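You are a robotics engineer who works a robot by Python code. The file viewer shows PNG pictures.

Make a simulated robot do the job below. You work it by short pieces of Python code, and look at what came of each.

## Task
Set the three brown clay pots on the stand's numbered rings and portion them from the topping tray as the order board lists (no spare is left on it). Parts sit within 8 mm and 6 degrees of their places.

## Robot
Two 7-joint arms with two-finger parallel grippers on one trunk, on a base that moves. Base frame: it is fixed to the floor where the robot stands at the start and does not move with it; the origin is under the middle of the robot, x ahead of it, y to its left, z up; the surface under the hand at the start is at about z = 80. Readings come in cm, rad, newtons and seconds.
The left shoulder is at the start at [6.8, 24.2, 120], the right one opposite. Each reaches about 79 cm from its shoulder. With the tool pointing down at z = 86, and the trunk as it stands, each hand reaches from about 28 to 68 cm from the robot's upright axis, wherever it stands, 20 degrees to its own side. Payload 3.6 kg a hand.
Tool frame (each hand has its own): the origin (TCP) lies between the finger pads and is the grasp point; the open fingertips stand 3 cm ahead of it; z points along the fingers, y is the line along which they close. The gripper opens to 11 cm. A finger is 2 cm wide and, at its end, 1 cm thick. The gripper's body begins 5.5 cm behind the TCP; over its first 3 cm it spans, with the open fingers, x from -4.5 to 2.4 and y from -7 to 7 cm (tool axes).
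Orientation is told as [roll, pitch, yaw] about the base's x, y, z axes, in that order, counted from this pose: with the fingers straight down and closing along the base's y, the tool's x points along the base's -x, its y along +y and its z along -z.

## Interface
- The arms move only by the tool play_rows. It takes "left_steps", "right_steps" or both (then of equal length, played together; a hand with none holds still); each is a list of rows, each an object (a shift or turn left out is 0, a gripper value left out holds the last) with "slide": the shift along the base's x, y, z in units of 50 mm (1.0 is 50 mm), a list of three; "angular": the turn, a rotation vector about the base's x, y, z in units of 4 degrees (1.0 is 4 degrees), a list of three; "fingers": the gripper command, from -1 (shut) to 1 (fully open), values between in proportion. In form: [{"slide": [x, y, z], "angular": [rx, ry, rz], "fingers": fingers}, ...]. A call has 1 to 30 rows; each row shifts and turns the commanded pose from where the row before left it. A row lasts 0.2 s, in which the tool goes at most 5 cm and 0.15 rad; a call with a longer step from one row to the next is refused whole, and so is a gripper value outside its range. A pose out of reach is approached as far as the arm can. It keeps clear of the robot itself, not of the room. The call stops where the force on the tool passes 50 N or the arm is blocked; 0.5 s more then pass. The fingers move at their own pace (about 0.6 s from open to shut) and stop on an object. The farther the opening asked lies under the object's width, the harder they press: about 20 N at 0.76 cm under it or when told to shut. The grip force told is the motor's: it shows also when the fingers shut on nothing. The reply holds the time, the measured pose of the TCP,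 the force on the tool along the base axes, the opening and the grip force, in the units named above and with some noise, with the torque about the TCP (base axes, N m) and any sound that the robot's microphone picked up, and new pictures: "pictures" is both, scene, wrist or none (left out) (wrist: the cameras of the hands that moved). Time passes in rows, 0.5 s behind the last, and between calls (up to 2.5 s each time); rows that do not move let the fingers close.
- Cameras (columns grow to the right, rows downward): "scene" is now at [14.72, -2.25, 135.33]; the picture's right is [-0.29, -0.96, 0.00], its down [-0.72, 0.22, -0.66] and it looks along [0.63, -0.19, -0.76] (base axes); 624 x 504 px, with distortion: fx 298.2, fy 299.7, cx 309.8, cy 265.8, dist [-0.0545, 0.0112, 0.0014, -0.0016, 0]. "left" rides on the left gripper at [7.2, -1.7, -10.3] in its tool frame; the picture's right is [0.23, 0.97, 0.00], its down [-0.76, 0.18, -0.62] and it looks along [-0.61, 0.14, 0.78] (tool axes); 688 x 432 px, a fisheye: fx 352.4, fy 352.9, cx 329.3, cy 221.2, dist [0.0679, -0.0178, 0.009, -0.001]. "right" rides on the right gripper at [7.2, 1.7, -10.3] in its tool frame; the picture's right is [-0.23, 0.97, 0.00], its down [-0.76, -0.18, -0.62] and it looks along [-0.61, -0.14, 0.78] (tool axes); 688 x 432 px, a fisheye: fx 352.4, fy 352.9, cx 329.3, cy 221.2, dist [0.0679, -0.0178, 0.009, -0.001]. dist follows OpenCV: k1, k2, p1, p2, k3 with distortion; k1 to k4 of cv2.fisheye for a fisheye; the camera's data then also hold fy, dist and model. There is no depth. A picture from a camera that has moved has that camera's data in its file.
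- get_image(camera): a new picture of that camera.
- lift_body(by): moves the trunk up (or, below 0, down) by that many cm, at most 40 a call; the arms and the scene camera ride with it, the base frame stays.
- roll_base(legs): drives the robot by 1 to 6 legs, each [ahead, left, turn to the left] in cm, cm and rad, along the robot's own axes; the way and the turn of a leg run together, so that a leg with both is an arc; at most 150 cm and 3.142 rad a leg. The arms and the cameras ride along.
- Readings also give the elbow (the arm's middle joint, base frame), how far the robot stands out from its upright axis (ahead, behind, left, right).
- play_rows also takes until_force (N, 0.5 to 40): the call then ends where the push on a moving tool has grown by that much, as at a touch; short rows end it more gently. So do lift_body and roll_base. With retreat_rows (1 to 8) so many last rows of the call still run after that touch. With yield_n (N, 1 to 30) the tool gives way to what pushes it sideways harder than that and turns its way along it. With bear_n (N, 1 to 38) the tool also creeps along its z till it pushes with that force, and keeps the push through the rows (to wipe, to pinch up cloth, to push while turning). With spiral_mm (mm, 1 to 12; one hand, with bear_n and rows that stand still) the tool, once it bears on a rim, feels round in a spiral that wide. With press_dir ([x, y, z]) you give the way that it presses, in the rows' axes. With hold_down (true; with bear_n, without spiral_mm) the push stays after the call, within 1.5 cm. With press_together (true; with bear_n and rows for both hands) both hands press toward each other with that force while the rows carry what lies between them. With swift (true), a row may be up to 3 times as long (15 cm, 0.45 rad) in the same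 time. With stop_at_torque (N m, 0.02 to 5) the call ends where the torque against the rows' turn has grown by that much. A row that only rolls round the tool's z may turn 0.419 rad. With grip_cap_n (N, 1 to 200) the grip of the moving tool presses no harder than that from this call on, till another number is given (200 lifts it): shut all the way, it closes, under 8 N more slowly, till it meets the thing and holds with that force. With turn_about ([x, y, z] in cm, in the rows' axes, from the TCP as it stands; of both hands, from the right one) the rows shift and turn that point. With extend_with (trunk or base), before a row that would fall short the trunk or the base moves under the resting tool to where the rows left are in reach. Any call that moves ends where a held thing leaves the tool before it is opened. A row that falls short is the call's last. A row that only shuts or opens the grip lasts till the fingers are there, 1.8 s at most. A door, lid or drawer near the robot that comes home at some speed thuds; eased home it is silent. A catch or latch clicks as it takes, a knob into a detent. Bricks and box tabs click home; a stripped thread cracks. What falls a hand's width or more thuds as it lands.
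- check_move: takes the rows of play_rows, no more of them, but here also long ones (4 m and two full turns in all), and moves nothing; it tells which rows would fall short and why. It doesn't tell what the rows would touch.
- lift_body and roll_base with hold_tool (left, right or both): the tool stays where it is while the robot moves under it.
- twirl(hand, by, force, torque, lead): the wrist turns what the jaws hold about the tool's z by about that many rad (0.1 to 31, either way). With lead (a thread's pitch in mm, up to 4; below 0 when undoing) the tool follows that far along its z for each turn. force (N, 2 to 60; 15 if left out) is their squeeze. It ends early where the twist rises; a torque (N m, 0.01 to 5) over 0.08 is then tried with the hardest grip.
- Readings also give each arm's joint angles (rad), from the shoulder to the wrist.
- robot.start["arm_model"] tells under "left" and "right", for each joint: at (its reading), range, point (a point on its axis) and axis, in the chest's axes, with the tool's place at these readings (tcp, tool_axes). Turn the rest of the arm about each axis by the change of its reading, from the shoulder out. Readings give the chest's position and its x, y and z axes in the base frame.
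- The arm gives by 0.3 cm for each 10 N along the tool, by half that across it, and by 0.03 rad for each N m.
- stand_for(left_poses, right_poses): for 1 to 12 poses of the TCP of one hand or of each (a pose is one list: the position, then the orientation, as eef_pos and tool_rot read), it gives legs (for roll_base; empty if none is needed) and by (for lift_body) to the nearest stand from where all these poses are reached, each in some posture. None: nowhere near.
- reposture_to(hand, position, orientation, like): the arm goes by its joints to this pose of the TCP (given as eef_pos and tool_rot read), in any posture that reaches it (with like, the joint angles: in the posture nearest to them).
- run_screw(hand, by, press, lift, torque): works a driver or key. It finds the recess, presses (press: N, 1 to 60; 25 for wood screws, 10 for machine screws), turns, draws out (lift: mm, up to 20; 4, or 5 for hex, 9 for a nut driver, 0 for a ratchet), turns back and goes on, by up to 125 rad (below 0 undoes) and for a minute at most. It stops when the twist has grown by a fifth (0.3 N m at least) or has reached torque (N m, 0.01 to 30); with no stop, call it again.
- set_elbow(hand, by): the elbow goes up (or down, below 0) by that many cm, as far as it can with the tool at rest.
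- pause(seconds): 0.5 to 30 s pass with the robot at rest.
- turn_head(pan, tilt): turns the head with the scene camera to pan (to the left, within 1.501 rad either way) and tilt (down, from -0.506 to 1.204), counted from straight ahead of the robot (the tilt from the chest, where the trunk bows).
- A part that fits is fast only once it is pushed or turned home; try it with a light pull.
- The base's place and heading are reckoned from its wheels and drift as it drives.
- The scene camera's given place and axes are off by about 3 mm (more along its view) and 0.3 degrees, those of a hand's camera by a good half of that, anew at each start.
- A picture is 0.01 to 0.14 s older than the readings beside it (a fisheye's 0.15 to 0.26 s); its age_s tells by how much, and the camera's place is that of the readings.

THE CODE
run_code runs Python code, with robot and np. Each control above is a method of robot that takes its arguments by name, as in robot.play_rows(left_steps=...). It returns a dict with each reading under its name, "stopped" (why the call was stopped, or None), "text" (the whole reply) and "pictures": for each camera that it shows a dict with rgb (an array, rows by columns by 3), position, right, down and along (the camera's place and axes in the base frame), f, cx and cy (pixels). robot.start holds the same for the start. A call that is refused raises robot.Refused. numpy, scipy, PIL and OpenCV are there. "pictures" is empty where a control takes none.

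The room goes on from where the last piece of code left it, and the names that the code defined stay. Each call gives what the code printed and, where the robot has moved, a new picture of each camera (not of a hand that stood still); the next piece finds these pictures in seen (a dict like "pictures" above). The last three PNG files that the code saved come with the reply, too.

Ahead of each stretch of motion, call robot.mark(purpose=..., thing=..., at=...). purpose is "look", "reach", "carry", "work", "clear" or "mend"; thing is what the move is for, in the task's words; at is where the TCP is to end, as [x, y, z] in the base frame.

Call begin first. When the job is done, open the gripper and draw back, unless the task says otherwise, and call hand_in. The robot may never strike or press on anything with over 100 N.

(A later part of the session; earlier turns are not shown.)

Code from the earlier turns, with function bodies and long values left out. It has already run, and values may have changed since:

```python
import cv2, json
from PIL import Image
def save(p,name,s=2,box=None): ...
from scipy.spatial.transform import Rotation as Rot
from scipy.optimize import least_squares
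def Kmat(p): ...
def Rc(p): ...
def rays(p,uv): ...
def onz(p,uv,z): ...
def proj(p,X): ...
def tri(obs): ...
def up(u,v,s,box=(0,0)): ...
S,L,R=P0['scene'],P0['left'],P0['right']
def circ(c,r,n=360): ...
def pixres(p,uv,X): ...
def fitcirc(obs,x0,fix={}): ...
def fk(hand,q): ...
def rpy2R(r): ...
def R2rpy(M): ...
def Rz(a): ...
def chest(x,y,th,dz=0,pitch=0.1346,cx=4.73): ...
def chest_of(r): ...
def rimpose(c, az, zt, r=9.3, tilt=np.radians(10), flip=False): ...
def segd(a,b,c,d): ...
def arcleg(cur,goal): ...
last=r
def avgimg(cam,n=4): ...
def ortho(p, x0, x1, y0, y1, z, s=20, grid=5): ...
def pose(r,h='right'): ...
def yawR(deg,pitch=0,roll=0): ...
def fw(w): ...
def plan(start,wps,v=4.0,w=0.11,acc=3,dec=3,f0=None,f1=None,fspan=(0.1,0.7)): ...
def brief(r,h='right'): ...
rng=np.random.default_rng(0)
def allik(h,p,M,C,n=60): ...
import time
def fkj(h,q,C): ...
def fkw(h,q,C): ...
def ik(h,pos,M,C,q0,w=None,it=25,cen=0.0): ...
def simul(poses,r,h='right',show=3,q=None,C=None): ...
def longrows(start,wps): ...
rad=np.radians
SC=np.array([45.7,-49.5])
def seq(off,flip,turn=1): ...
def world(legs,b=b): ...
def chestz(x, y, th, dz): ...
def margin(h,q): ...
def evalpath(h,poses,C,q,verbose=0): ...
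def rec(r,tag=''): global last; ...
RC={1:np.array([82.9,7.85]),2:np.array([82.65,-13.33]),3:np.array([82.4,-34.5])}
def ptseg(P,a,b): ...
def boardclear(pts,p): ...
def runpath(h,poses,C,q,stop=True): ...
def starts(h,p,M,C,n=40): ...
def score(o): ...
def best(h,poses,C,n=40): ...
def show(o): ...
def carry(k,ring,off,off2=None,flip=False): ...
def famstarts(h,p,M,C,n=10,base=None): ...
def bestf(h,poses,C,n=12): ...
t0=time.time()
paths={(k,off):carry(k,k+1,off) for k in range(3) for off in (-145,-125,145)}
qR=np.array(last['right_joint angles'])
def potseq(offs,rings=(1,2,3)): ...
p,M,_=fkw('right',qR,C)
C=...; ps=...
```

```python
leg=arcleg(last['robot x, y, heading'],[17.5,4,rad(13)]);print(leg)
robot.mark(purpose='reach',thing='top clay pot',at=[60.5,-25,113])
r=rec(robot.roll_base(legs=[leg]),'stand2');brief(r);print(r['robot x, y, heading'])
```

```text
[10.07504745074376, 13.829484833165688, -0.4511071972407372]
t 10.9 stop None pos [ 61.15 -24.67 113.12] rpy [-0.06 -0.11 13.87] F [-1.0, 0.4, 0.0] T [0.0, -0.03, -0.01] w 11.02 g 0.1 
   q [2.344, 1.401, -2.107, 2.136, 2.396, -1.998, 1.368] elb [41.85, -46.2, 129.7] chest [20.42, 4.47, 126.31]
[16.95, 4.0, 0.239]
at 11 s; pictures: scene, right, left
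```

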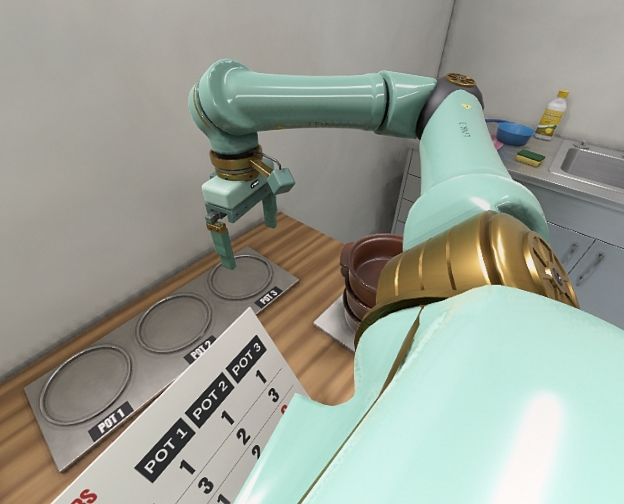

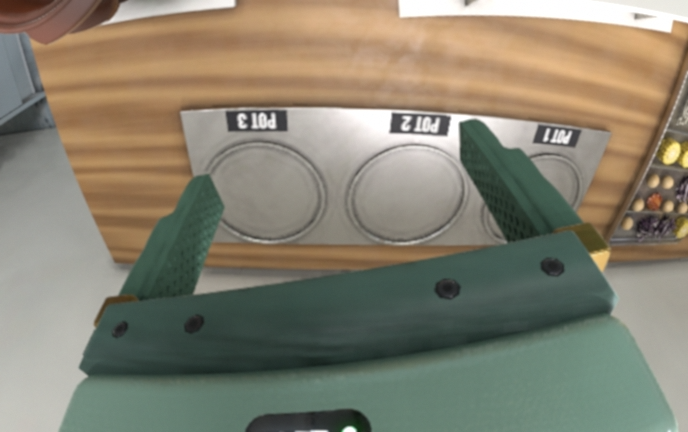

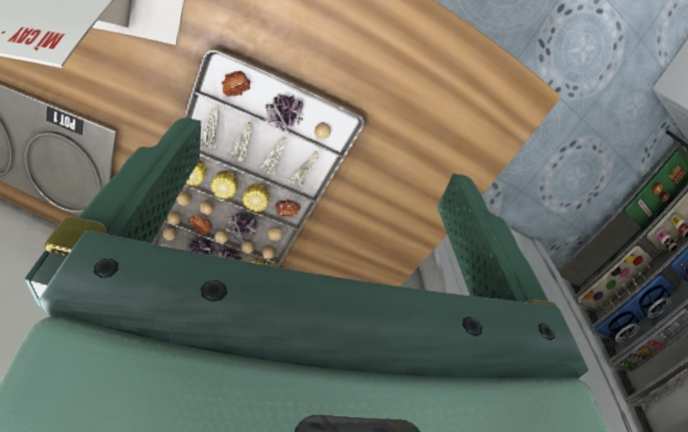

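```python
S3=avgimg('scene');R3=avgimg('right');L3=avgimg('left')
Image.fromarray(np.vstack([ortho(R3,64,98,-50,25,81,16),ortho(S3,64,98,-50,25,81,16)])).save('o.png')
Image.fromarray(np.hstack([ortho(L3,46,98,0,62,81,14),ortho(R3,46,98,24,62,81,14)])).save('o2.png')
save(S3,'s.png',8,(305,220,420,360))
```

```text
at 11 s; pictures: o.png, o2.png, s.png
```

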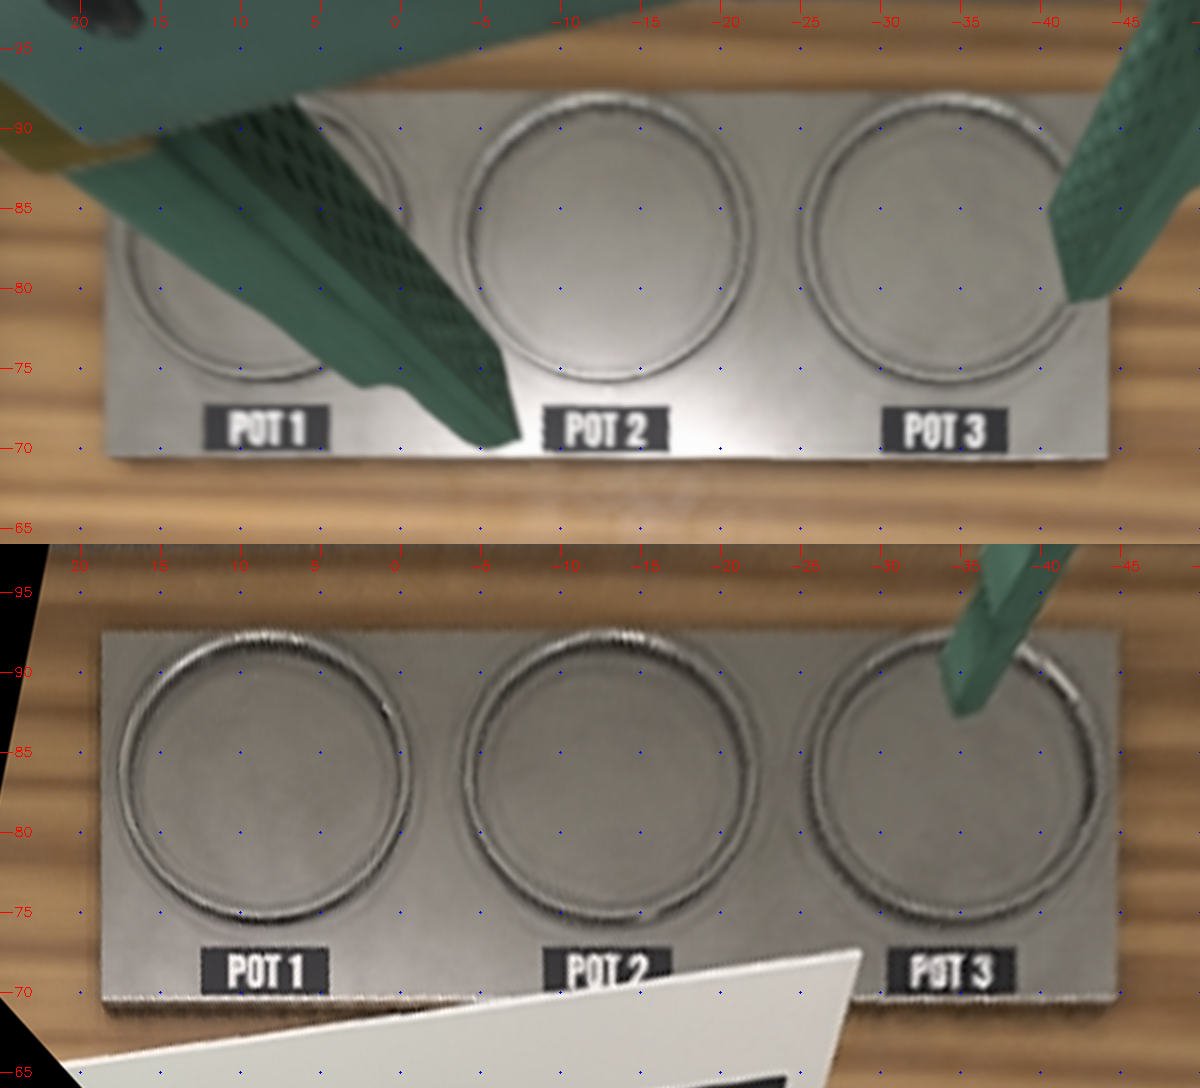

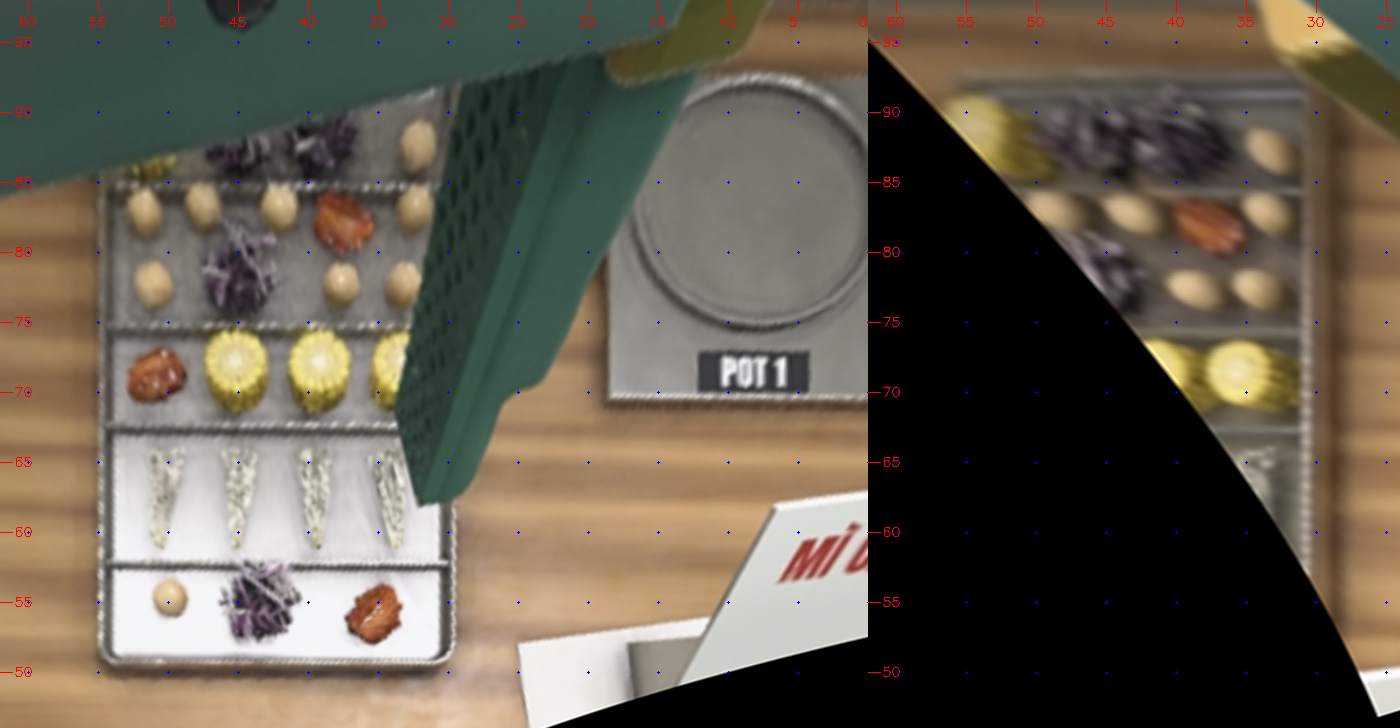

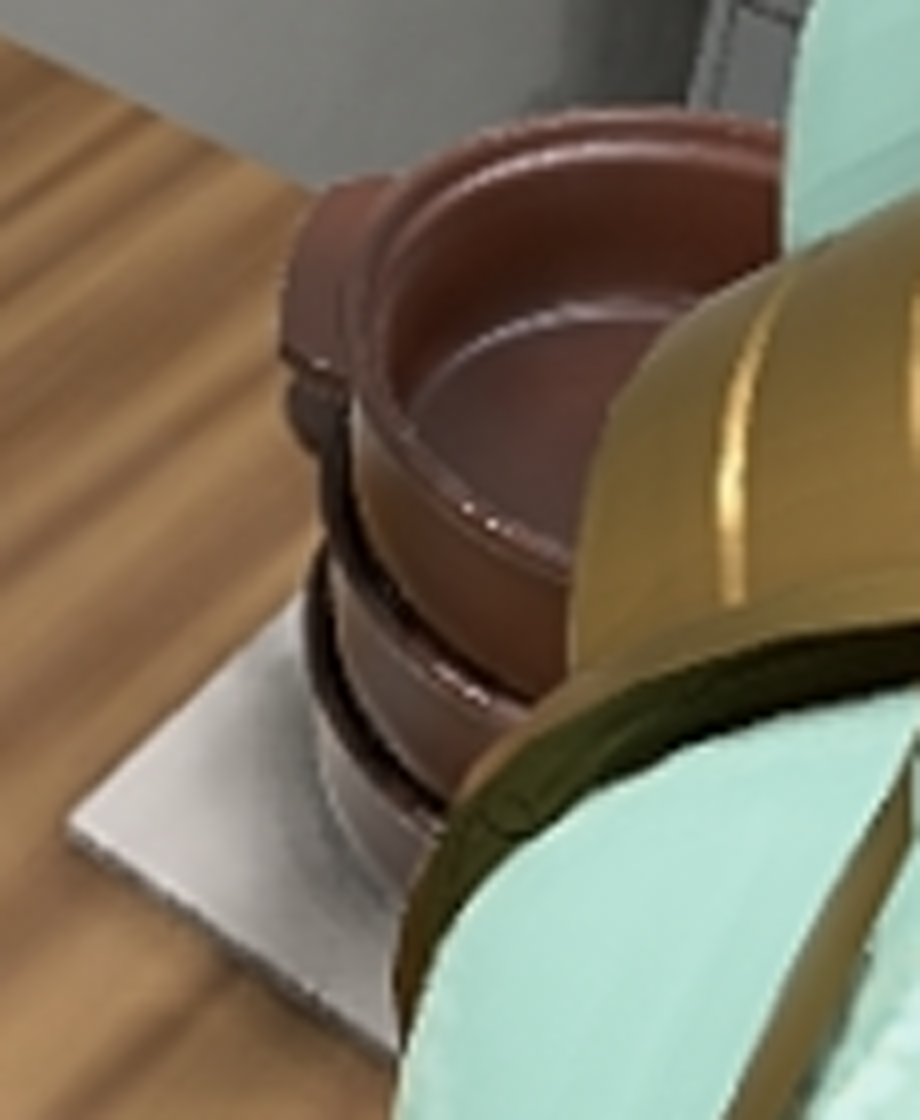

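```python
RC={1:np.array([83.0,8.3]),2:np.array([82.95,-12.88]),3:np.array([82.9,-34.1])}
C=chest_of(last)
def carry2(c,z,az,ring,az2,pre=11):
    g=rimpose(c,rad(az),z);pl=rimpose(RC[ring],rad(az2),85.5);mid=rimpose((71,-43),rad((az+az2)/2),max(z+3,93))
    return plan((g[0]+[0,0,pre],g[1]),[g,(g[0]+[0,0,4],g[1]),mid,(pl[0]+[0,0,6],pl[1]),pl],v=4,w=.15,acc=1,dec=1)[1]
def jointpath(h,q0,q1,C,n=8):
    for t in np.linspace(0,1,n):
        p,M,pts=fkw(h,np.array(q0)*(1-t)+np.array(q1)*t,C);print('  ',p,np.degrees(R2rpy(M)),pts[3],round(boardclear(pts,p),1))
for off in (-125,-132,-140):
    ps=carry2(SC,96,25+off,1,off);o=bestf('right',ps,C,40);print(off,show(o))
ps=carry2(SC,96,25-130,1,-130);o=bestf('right',ps,C,60);print(show(o));qpre=o['Q'][0];pre=ps[0]
jointpath('right',last['right_joint angles'],qpre,C)
```

```text
-125 sc 0.87 m 0.33 cl 13.0 dq 0.13 q0 [ 1.64  2.23 -1.58  1.6   2.38 -1.93  0.41] q1 [ 1.47  0.36 -2.06  1.04  1.98 -0.97  1.79]
-132 sc 0.93 m 0.28 cl 13.4 dq 0.13 q0 [ 1.69  2.28 -1.59  1.64  2.36 -1.95  0.54] q1 [ 1.51  0.35 -2.12  1.1   1.94 -0.93  1.98]
-140 sc 0.73 m 0.23 cl 11.9 dq 0.13 q0 [ 1.56  2.34 -1.58  1.7   2.36 -1.78  0.57] q1 [ 1.43  0.38 -1.95  1.14  1.76 -1.06  2.25]
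sc 0.90 m 0.30 cl 13.2 dq 0.13 q0 [ 1.66  2.27 -1.58  1.63  2.37 -1.93  0.49] q1 [ 1.49  0.36 -2.08  1.08  1.94 -0.95  1.93]
   [ 61.17 -24.58 113.16] [-0.03 -0.14 14.05] [ 42.14 -46.32 129.89] 18.1
   [ 61.45 -27.92 111.47] [ 5.4   0.46 11.4 ] [ 39.54 -47.71 127.3 ] 19.0
   [ 61.02 -32.07 109.71] [9.67 0.85 7.99] [ 36.36 -48.77 125.29] 20.9
   [ 59.67 -36.89 108.03] [12.63  1.09  3.94] [ 32.75 -49.46 123.95] 24.0
   [ 57.26 -42.2  106.64] [14.18  1.18 -0.6 ] [ 28.84 -49.75 123.35] 28.1
   [ 53.7  -47.76 105.82] [14.26  1.07 -5.42] [ 24.8 -49.6 123.5] 32.5
   [ 49.   -53.29 105.85] [ 12.85   0.7  -10.3 ] [ 20.8  -48.97 124.41] 32.5
   [ 43.29 -58.48 107.  ] [ 10.   0. -15.] [ 17.   -47.85 126.03] 32.5
at 11 s; pictures: none, as the robot has not moved
```

```python
def repost(h,p,M,q):
    return robot.reposture_to(hand=h,position=[float(a) for a in p],orientation=[float(a) for a in R2rpy(M)],like=[float(a) for a in q])
p=pre[0]+[0,0,1];q,_=ik('right',p,pre[1],C,qpre)
robot.mark(purpose='reach',thing='top clay pot',at=[float(a) for a in p])
r=rec(repost('right',p,pre[1],q),'pre1');brief(r)
R4=avgimg('right');S4=avgimg('scene');save(R4,'r.png',2.2)
```

```text
t 13.4 stop None pos [ 43.34 -58.49 108.17] rpy [ 10.03   0.06 -15.13] F [0.2, 0.3, 0.3] T [-0.01, 0.02, 0.02] w 11.02 g 0.1 
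   q [1.546, 2.269, -1.543, 1.628, 2.405, -1.861, 0.449] elb [17.03, -48.04, 128.27] chest [20.33, 4.47, 126.41]
at 13 s; pictures: scene, right, r.png
```

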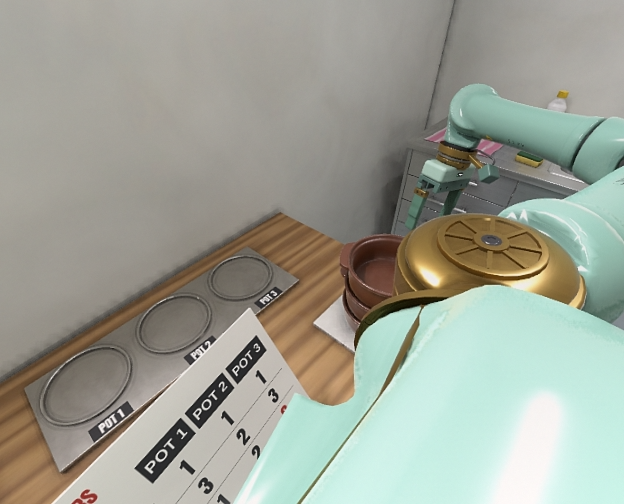

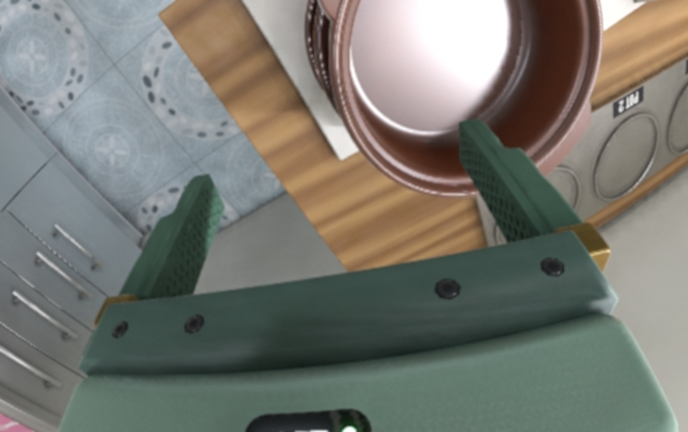

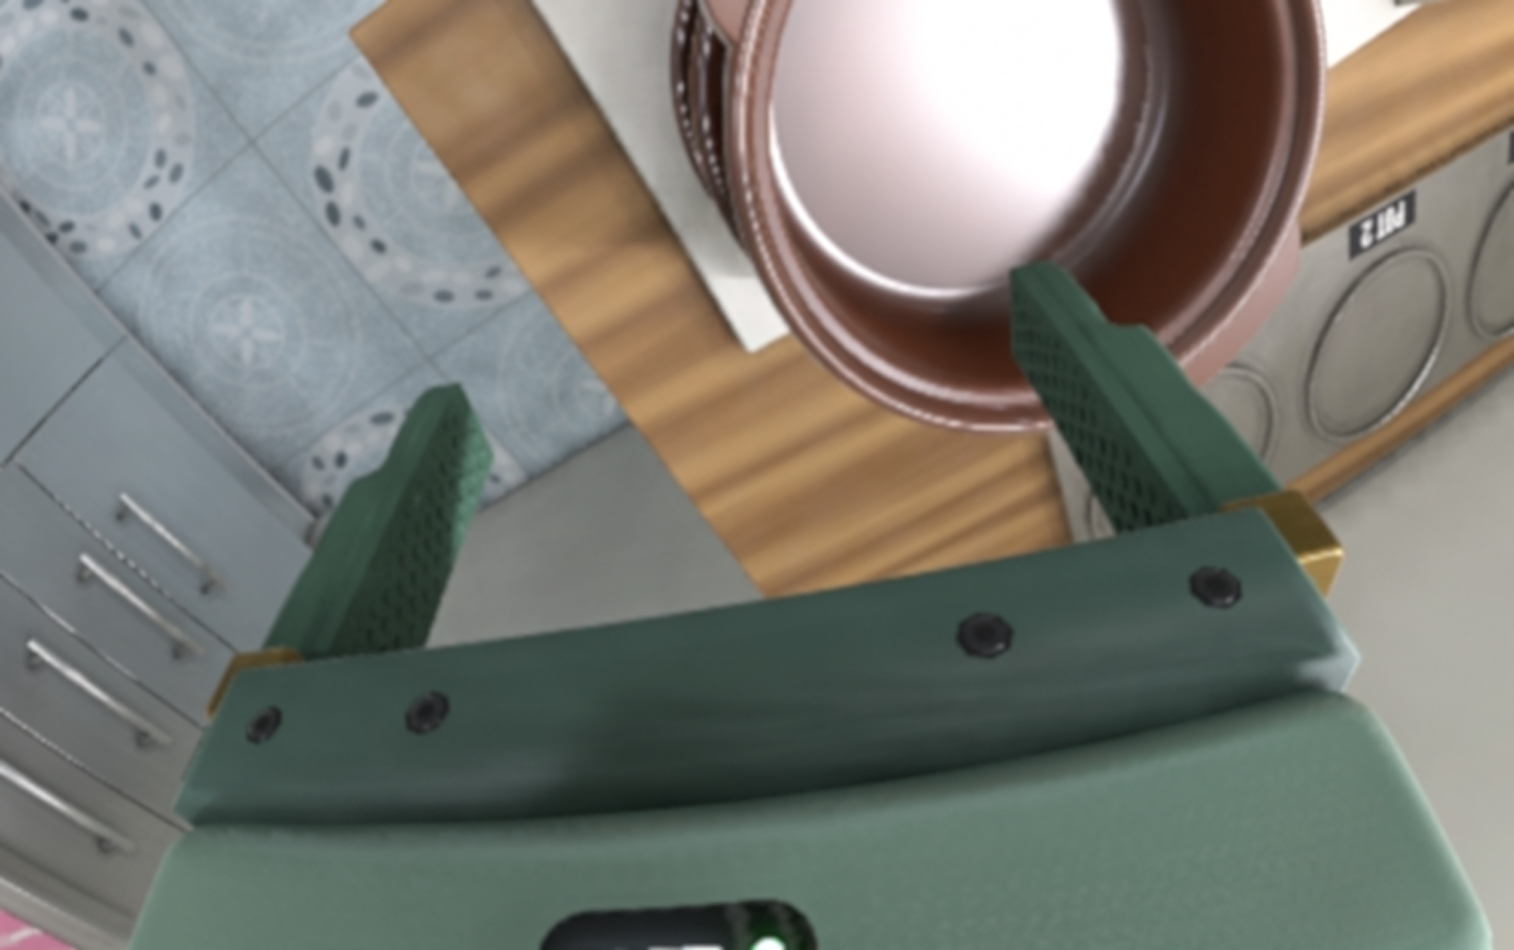

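```python
oR=[up(u,v,2.2) for u,v in [(728,100),(735,195),(760,280),(800,345),(860,400),(930,426),(1000,433),(1045,428),(1303,210),(1320,140),(1327,70),(1319,5)]]
oS=[up(u,v,8,(305,220)) for u,v in [(405,175),(480,130),(560,112),(650,107),(740,113),(350,370),(368,440),(420,505),(490,555),(560,585)]]
print(fitcirc([(R4,oR),(S3,oS)],[46,-49,98,10]))
for z in (97,97.5,98,98.5,99): print(z,fitcirc([(R4,oR)],[46,-49,z,10],{2:z}),fitcirc([(S3,oS)],[46,-49,z,10],{2:z}))
def overlay(p,curves,name,s=3,box=None,dots=True):
    box=box or (0,0,p['rgb'].shape[1],p['rgb'].shape[0])
    im=cv2.resize(p['rgb'][box[1]:box[3],box[0]:box[2]],None,fx=s,fy=s,interpolation=cv2.INTER_CUBIC)
    cols=[(0,255,0),(255,255,0),(0,255,255),(255,0,255),(255,0,0),(0,0,255),(255,255,255)]
    for i,X in enumerate(curves):
        for u,v in proj(p,X):
            if np.isfinite(u) and abs(u)<5000 and abs(v)<5000: cv2.circle(im,(int(round((u-box[0]+.5)*s-.5)),int(round((v-box[1]+.5)*s-.5))),2 if len(X)<30 else 1,cols[i%7],-1)
    if name: Image.fromarray(im).save(name)
    return im
save(R4,'r.png',4.5,(295,0,615,210))
```

```text
(array([ 45.12, -47.33, 100.32,   9.43]), np.float64(1.23))
97 (array([ 46.72, -45.59,  97.  ,  11.14]), np.float64(0.92)) (array([ 45.57, -51.65,  97.  ,  11.18]), np.float64(0.57))
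97.5 (array([ 46.48, -45.85,  97.5 ,  10.88]), np.float64(0.92)) (array([ 45.37, -51.09,  97.5 ,  11.05]), np.float64(0.57))
98 (array([ 46.24, -46.12,  98.  ,  10.62]), np.float64(0.92)) (array([ 45.18, -50.54,  98.  ,  10.93]), np.float64(0.57))
98.5 (array([ 45.99, -46.38,  98.5 ,  10.36]), np.float64(0.92)) (array([ 44.98, -49.98,  98.5 ,  10.81]), np.float64(0.57))
99 (array([ 45.75, -46.64,  99.  ,  10.1 ]), np.float64(0.92)) (array([ 44.78, -49.43,  99.  ,  10.68]), np.float64(0.57))
at 13 s; pictures: r.png
```

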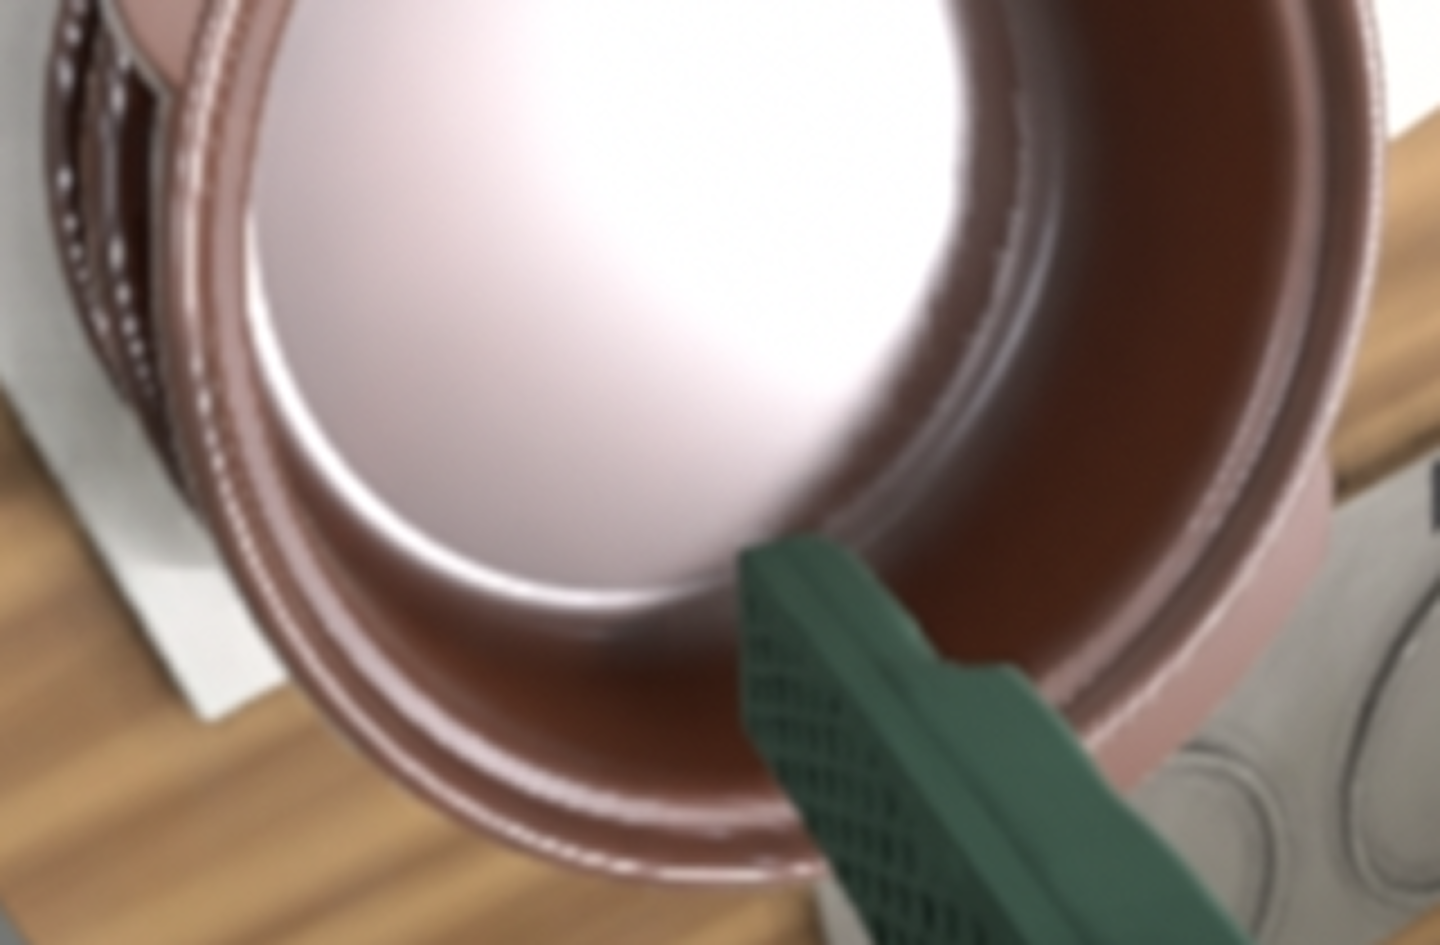

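```python
def circ3(v,r,n=360,dz=0):
    a=np.linspace(0,2*np.pi,n,endpoint=False);Rm=Rot.from_rotvec([v[3],v[4],0]).as_matrix()
    return np.array(v[:3])+np.c_[r*np.cos(a),r*np.sin(a),np.full(n,dz)]@Rm.T
b4=(295,0)
oR=[up(u,v,4.5,b4) for u,v in [(158,130),(155,250),(168,400),(215,545),(285,675),(380,778),(500,850),(620,882),(720,886),(810,876),(1332,440),(1365,330),(1382,220),(1386,110),(1376,10)]]
def fit3(obs,x0,rfix=None):
    def res(x):
        out=[]
        for p,uv in obs: out+=pixres(p,uv,circ3(x,rfix or x[5]))
        return out
    s=least_squares(res,x0[:5] if rfix else x0);return s.x,np.round(s.fun,1)
x,f=fit3([(R4,oR),(S3,oS)],[45,-47,100,0,0,9.5]);print(x,np.degrees(x[3:5]),f)
x2,f=fit3([(R4,oR)],[45,-47,100,0,0,9.5],9.5);print(x2,np.degrees(x2[3:5]),f)
pT,MT=pose(last)
tips=np.array([[a,b,3] for a in (-1,1) for b in (-5.51,5.51)])@MT.T+pT
mat=np.array([[33.45,-36.6,80.3],[33.45,-60.4,80.3],[57.4,-36.5,80.3],[57.4,-60.4,80.3]])
overlay(R4,[circ3(x,x[5],120),tips,mat,np.vstack([circ([*RC[i],81.35],8.75,60) for i in RC])],'r.png',2.2)
overlay(S,[circ3(x,x[5],120),mat],'s.png',6,(385,160,580,350));
overlay(S4,[circ3(x,x[5],120),tips,mat],'s2.png',5,(300,140,510,360));
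```

```text
[ 44.77 -47.26 100.57  -0.03   0.     9.51] [-1.87  0.02] [-0.3 -0.8  0.2  0.   0.9  1.1  0.4 -0.7 -1.5 -1.6  1.6  0.7 -0.1 -0.5 -0.8  0.9  1.3  0.9  0.8  1.1 -1.3  0.4  0.8  0.7  0.2]
[ 45.18 -47.31 100.12   0.01  -0.  ] [ 0.73 -0.01] [ 0.9 -0.5 -0.3 -0.8  0.1  0.8  0.7  0.1 -0.6 -0.7  0.9  0.1 -0.4 -0.3  0. ]
at 13 s; pictures: r.png, s.png, s2.png
```

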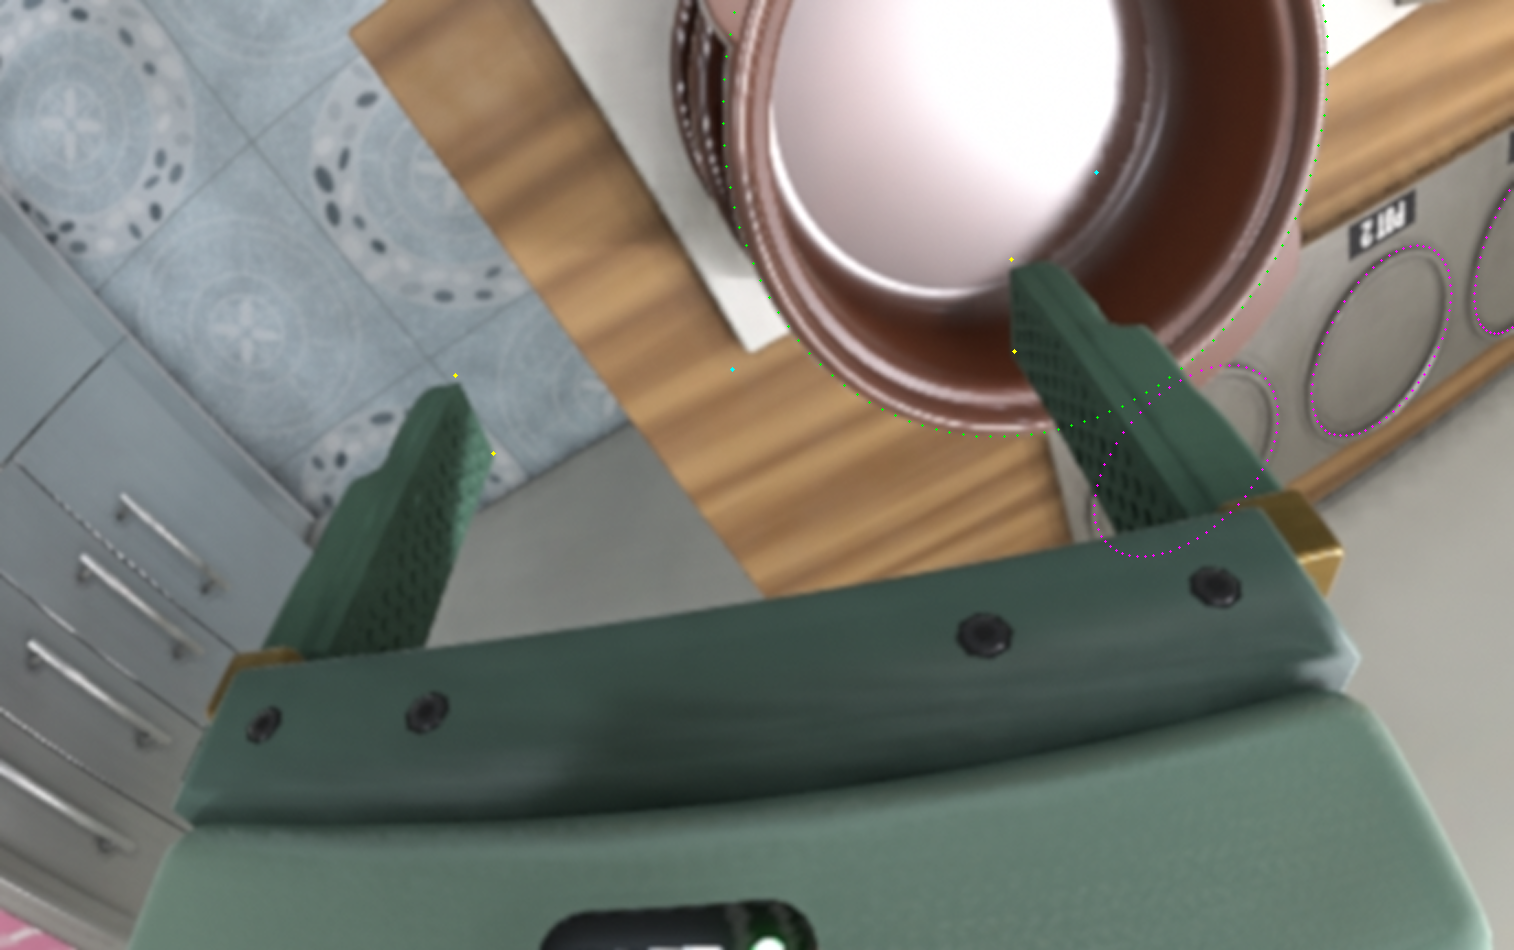

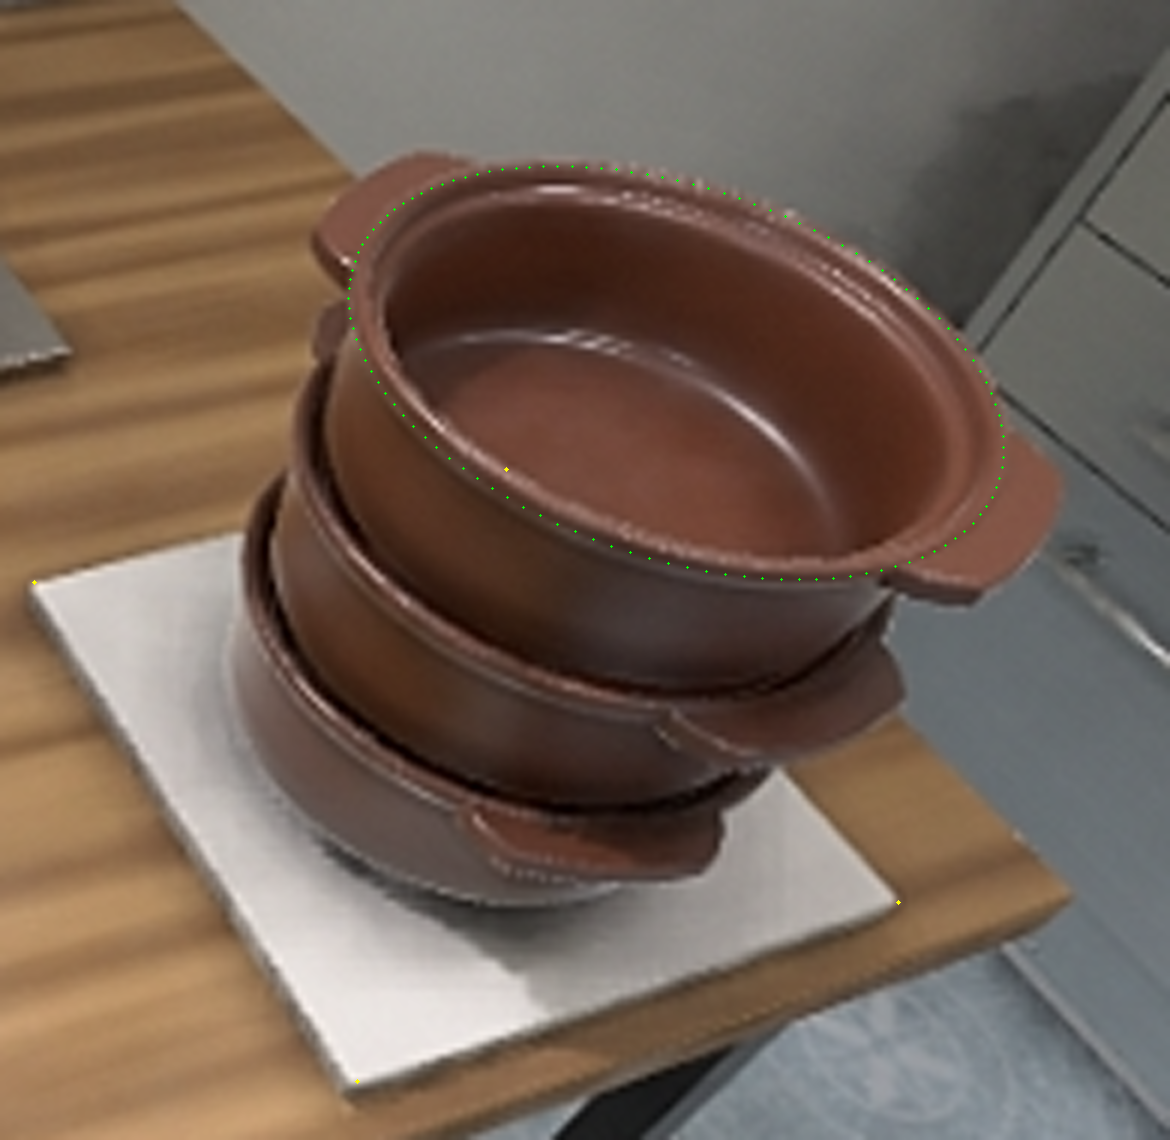

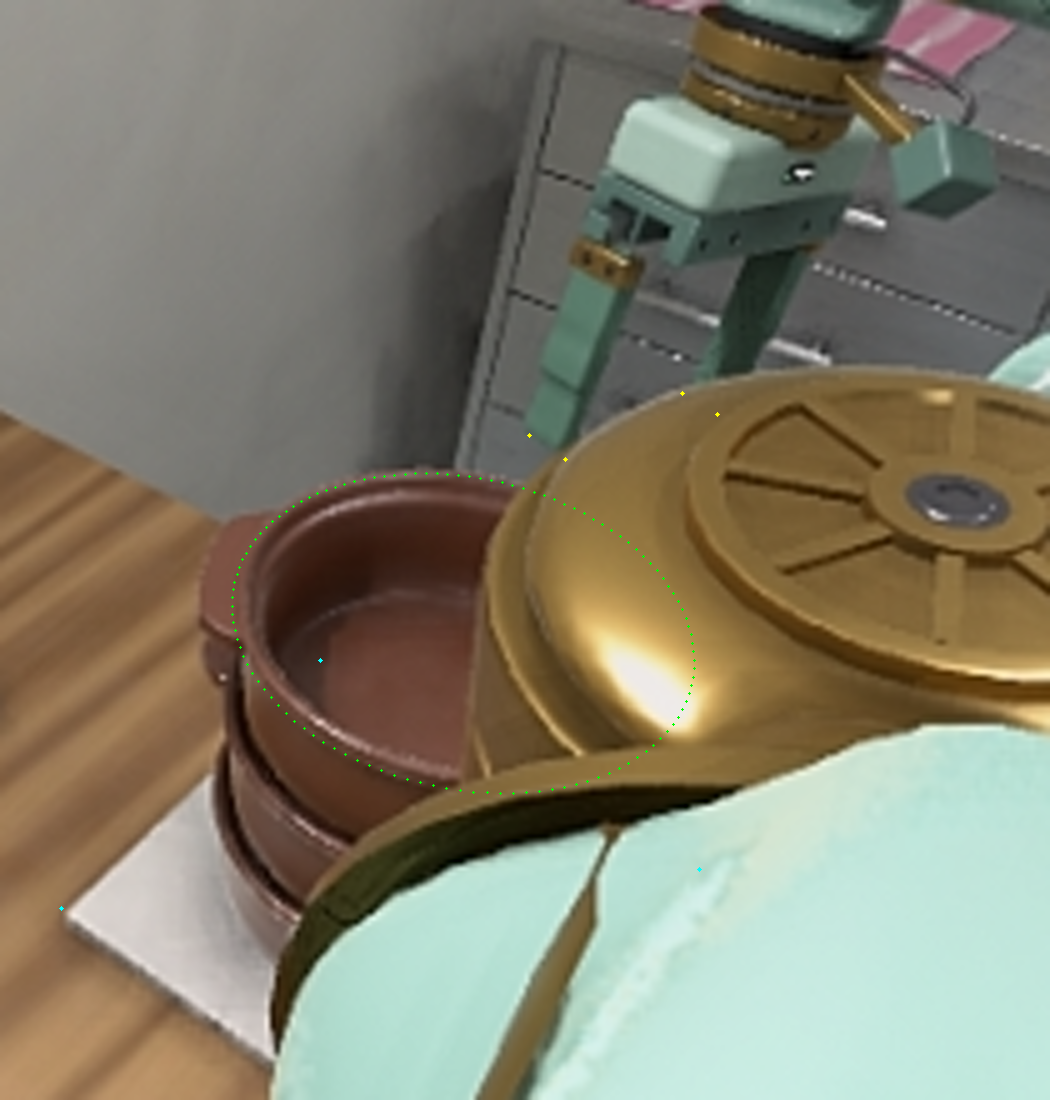

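```python
print(fitcirc([(R4,oR),(S3,oS)],[45,-47,100,9.5]))
c0=np.array([45.12,-47.33,100.25])
led=[up(u,v,4.5,b4) for u,v in [(283,10),(258,110),(248,210),(258,340),(300,490),(365,620),(460,722),(600,790),(750,803),(1278,30),(1288,150),(1268,320),(1200,485),(1100,625)]]
flo=[up(u,v,4.5,b4) for u,v in [(255,270),(300,420),(420,540),(600,597),(1020,150),(1000,290),(920,430)]]
for pts in (led,flo): print(fitcirc([(R4,pts)],[c0[0],c0[1],98,8],{0:c0[0],1:c0[1]}))
# outer wall from the first scene picture: refit the rim there, then hang circles under it
bS=(385,160)
oS0=[up(u,v,6,bS) for u,v in [(350,300),(365,370),(420,440),(520,505),(640,553),(760,577),(850,575),(1000,410),(960,340),(880,262),(780,205),(660,170),(540,160)]]
cS,e=fitcirc([(S,oS0)],[45,-47,100.25,9.5],{2:100.25});print(cS,e)
prof=[(9.0,-1),(8.85,-2.5),(8.65,-4),(8.3,-5.5)]
k=cS[3]/9.5
overlay(S,[circ(cS[:3]+[0,0,dz],r*k,150) for r,dz in prof],'s.png',9,(420,175,570,315));
save(S,'s2.png',9,(420,175,570,315))
```

```text
(array([ 45.03, -47.33, 100.33,   9.47]), np.float64(1.06))
(array([ 45.12, -47.33,  99.43,   8.24]), np.float64(1.24))
(array([ 45.12, -47.33,  94.  ,   7.08]), np.float64(0.88))
[ 45.27 -47.83 100.25   9.99] 0.8
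at 13 s; pictures: s.png, s2.png
```

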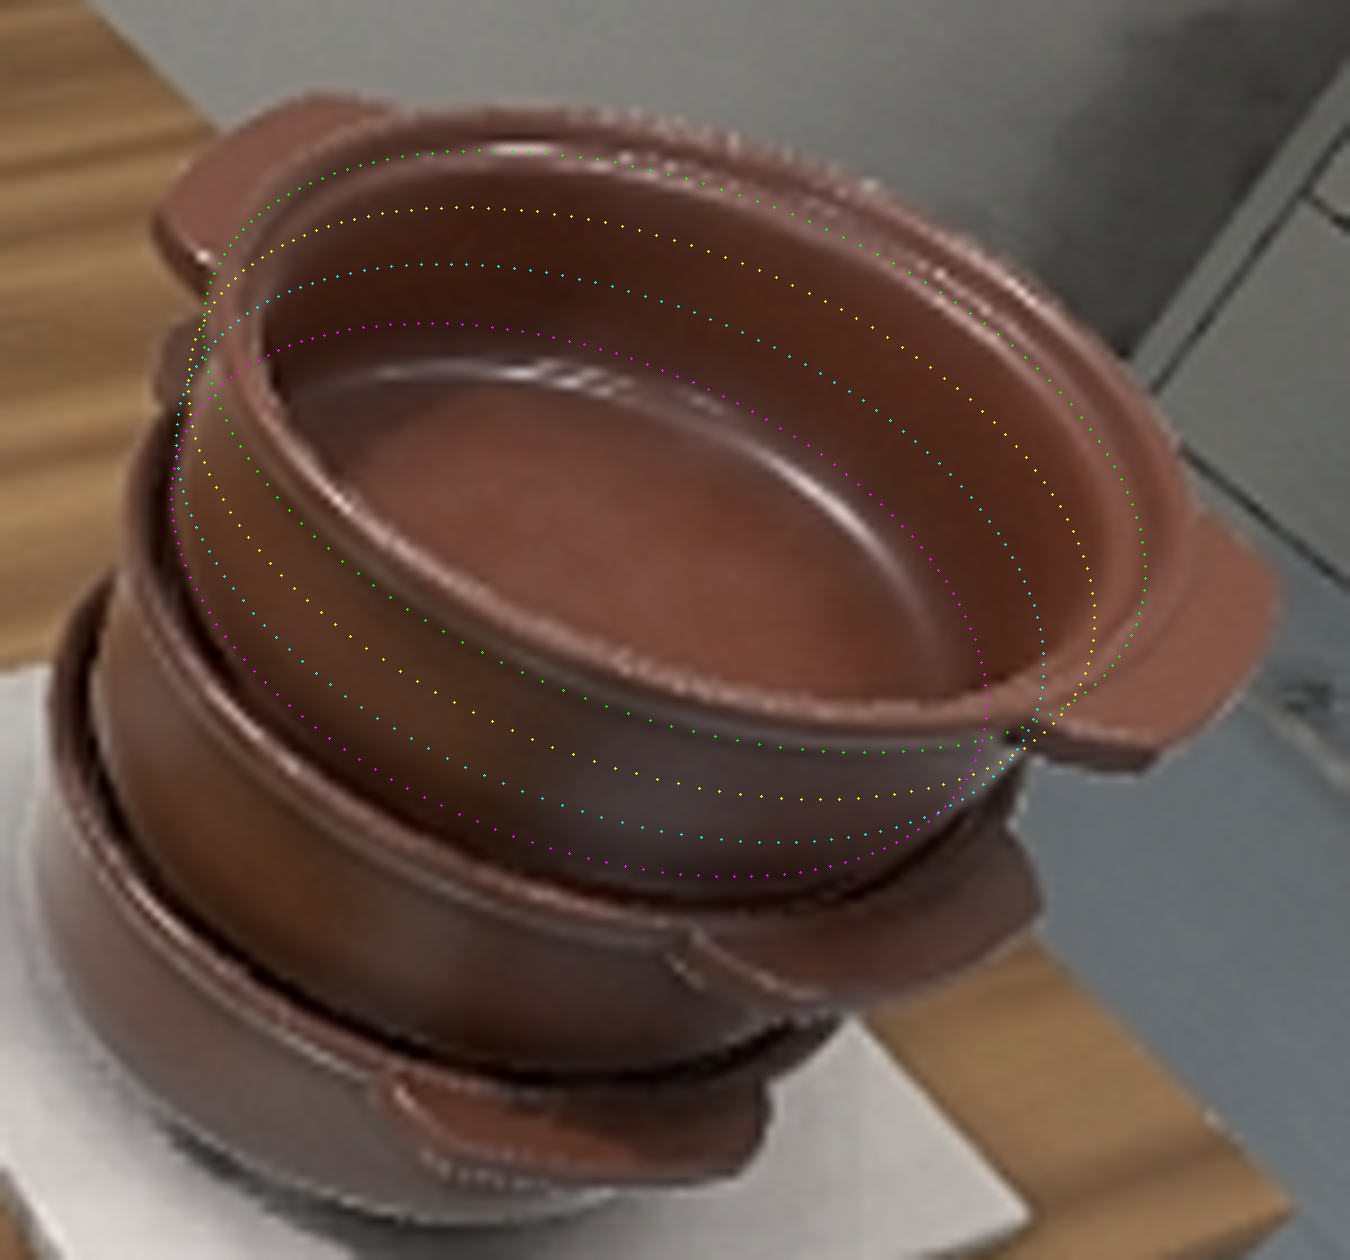

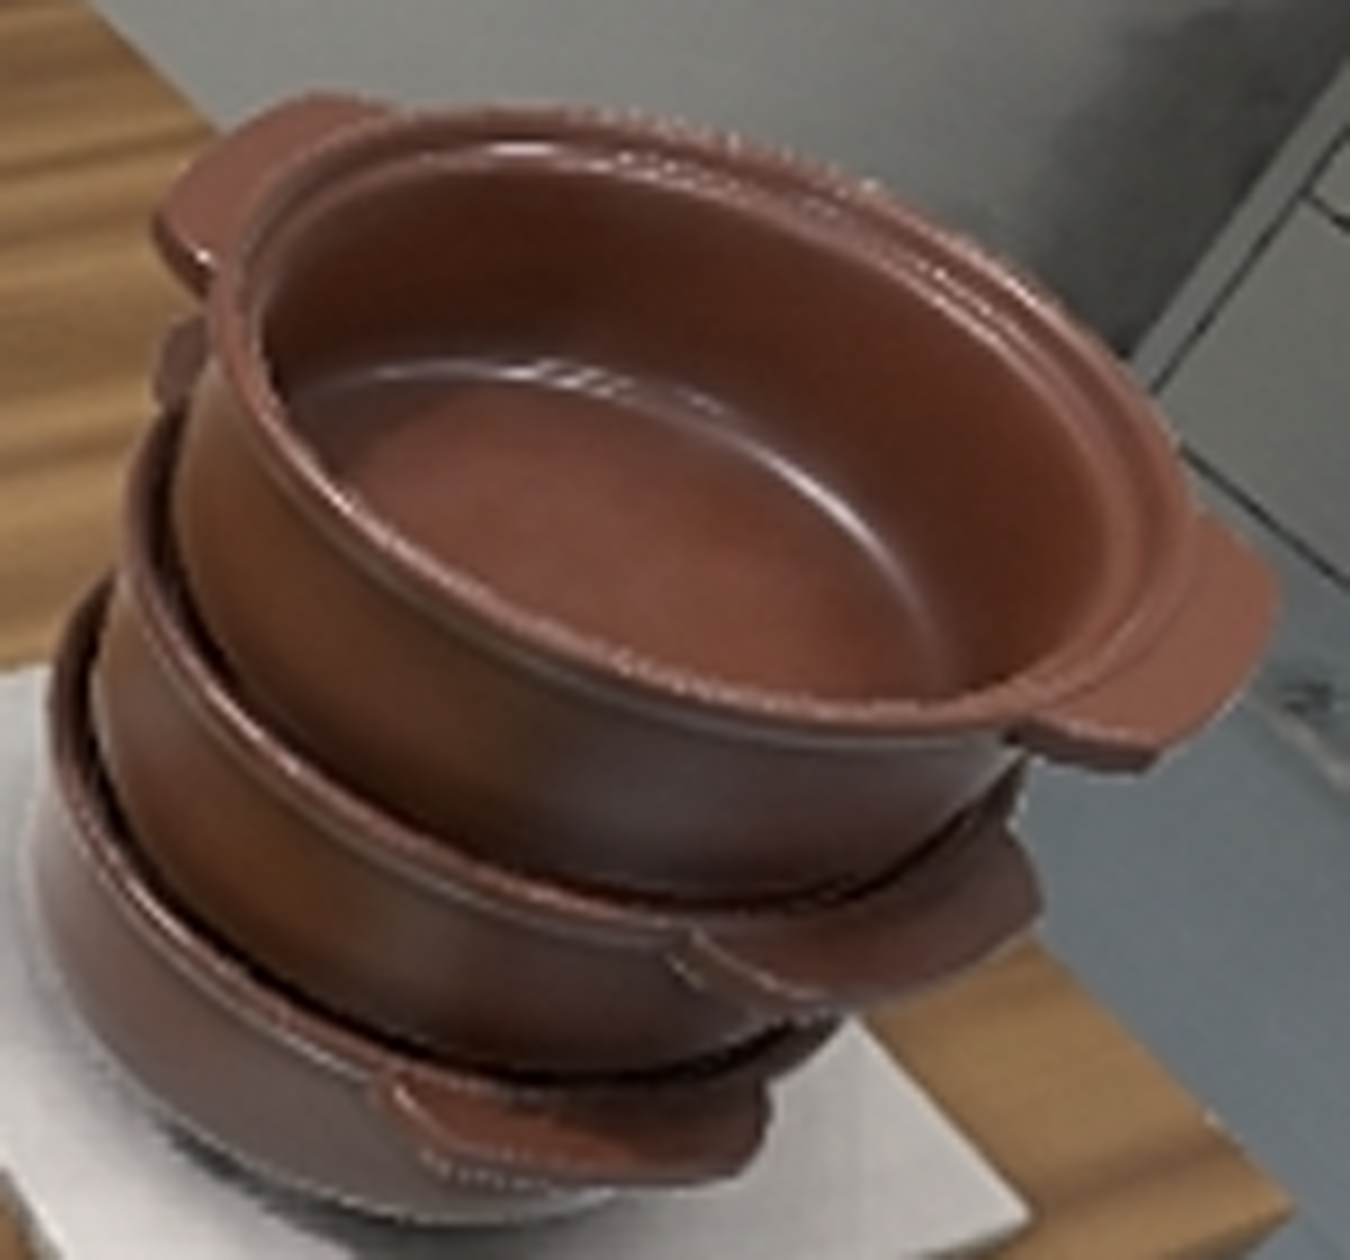

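```python
def azr(P,c): P=np.array(P).reshape(-1,3);return np.c_[np.degrees(np.arctan2(P[:,1]-c[1],P[:,0]-c[0])),np.hypot(P[:,0]-c[0],P[:,1]-c[1])]
print(azr(onz(S,[up(u,v,9,(420,175)) for u,v in [(155,215),(315,93),(1278,590),(1155,752)]],100.4),cS))
print(azr(onz(S3,[up(u,v,8,(305,220)) for u,v in [(282,345),(335,182)]],100.4),c0))
print(azr(onz(R4,[up(u,v,4.5,b4) for u,v in [(163,92),(108,10),(1330,445),(1328,545),(1225,710),(1130,790)]],100.3),c0))
TILT=rad(12)
g=rimpose(c0,rad(-105),c0[2]-1.55,r=8.62,tilt=TILT);print(g[0],np.degrees(R2rpy(g[1])))
rows,ps=plan(pose(last),[(g[0]-g[1][:,2]*5.5,g[1]),g],v=2.2,f0=1,f1=fw(4.5),fspan=(0,0.5));print(len(rows))
simul(ps,last);print(robot.check_move(right_steps=rows)['text'])
```

```text
[[  44.95   11.07]
 [   7.9    10.96]
 [-140.25   11.3 ]
 [-173.44   11.43]]
[[42.36 10.67]
 [ 4.02 10.84]]
[[-129.35    9.56]
 [-133.65   10.34]
 [  50.35    9.56]
 [  42.09   10.68]
 [  24.68   11.01]
 [  13.03   10.78]]
[ 42.89 -55.66  98.7 ] [ 12.   0. -15.]
7
0 [ 43.34 -58.49 108.17] e 0.0 [ 1.54  2.27 -1.54  1.63  2.41 -1.86  0.45] elb [ 17.11 -47.85 128.36] clr 32.7 dq 0
3 [ 42.61 -56.91 104.57] e 0.0 [ 1.62  2.3  -1.66  1.68  2.34 -1.78  0.42] elb [ 16.05 -47.51 126.66] clr 32.7 dq 0.06
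6 [ 42.8  -55.73  99.36] e 0.0 [ 1.72  2.29 -1.84  1.7   2.21 -1.65  0.38] elb [ 16.21 -47.51 124.24] clr 32.7 dq 0.07
7 [ 42.89 -55.66  98.7 ] e 0.0 [ 1.74  2.29 -1.86  1.69  2.19 -1.63  0.37] elb [ 16.35 -47.54 123.93] clr 32.7 dq 0.02
every row is in reach
at 13 s; pictures: scene
```

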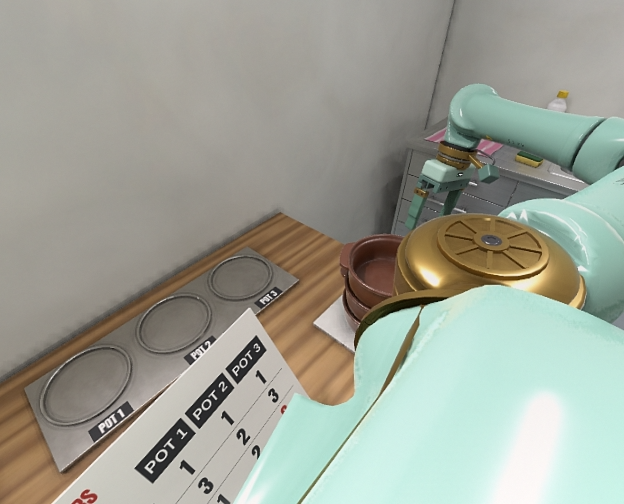

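```python
robot.mark(purpose='reach',thing='top clay pot',at=[float(a) for a in g[0]])
r=rec(robot.play_rows(right_steps=rows),'g1');brief(r)
R5=avgimg('right')
ov=overlay(R5,[circ(c0,9.47,120),circ([c0[0],c0[1],99.43],8.24,120),circ([c0[0],c0[1],94],7.08,120)],'r.png',2.2)
```

```text
t 15.1 stop None pos [ 42.9  -55.74  98.53] rpy [ 11.75  -0.23 -14.9 ] F [1.2, 0.3, -1.0] T [0.01, 0.03, -0.02] w 4.47 g 0.0 
   q [1.719, 2.292, -1.854, 1.7, 2.196, -1.623, 0.36] elb [16.39, -47.38, 124.02] chest [20.46, 4.44, 125.96]
   > right joints allow a turn about the tool's z of: [3.316, -4.014]
at 15 s; pictures: scene, right, r.png
```

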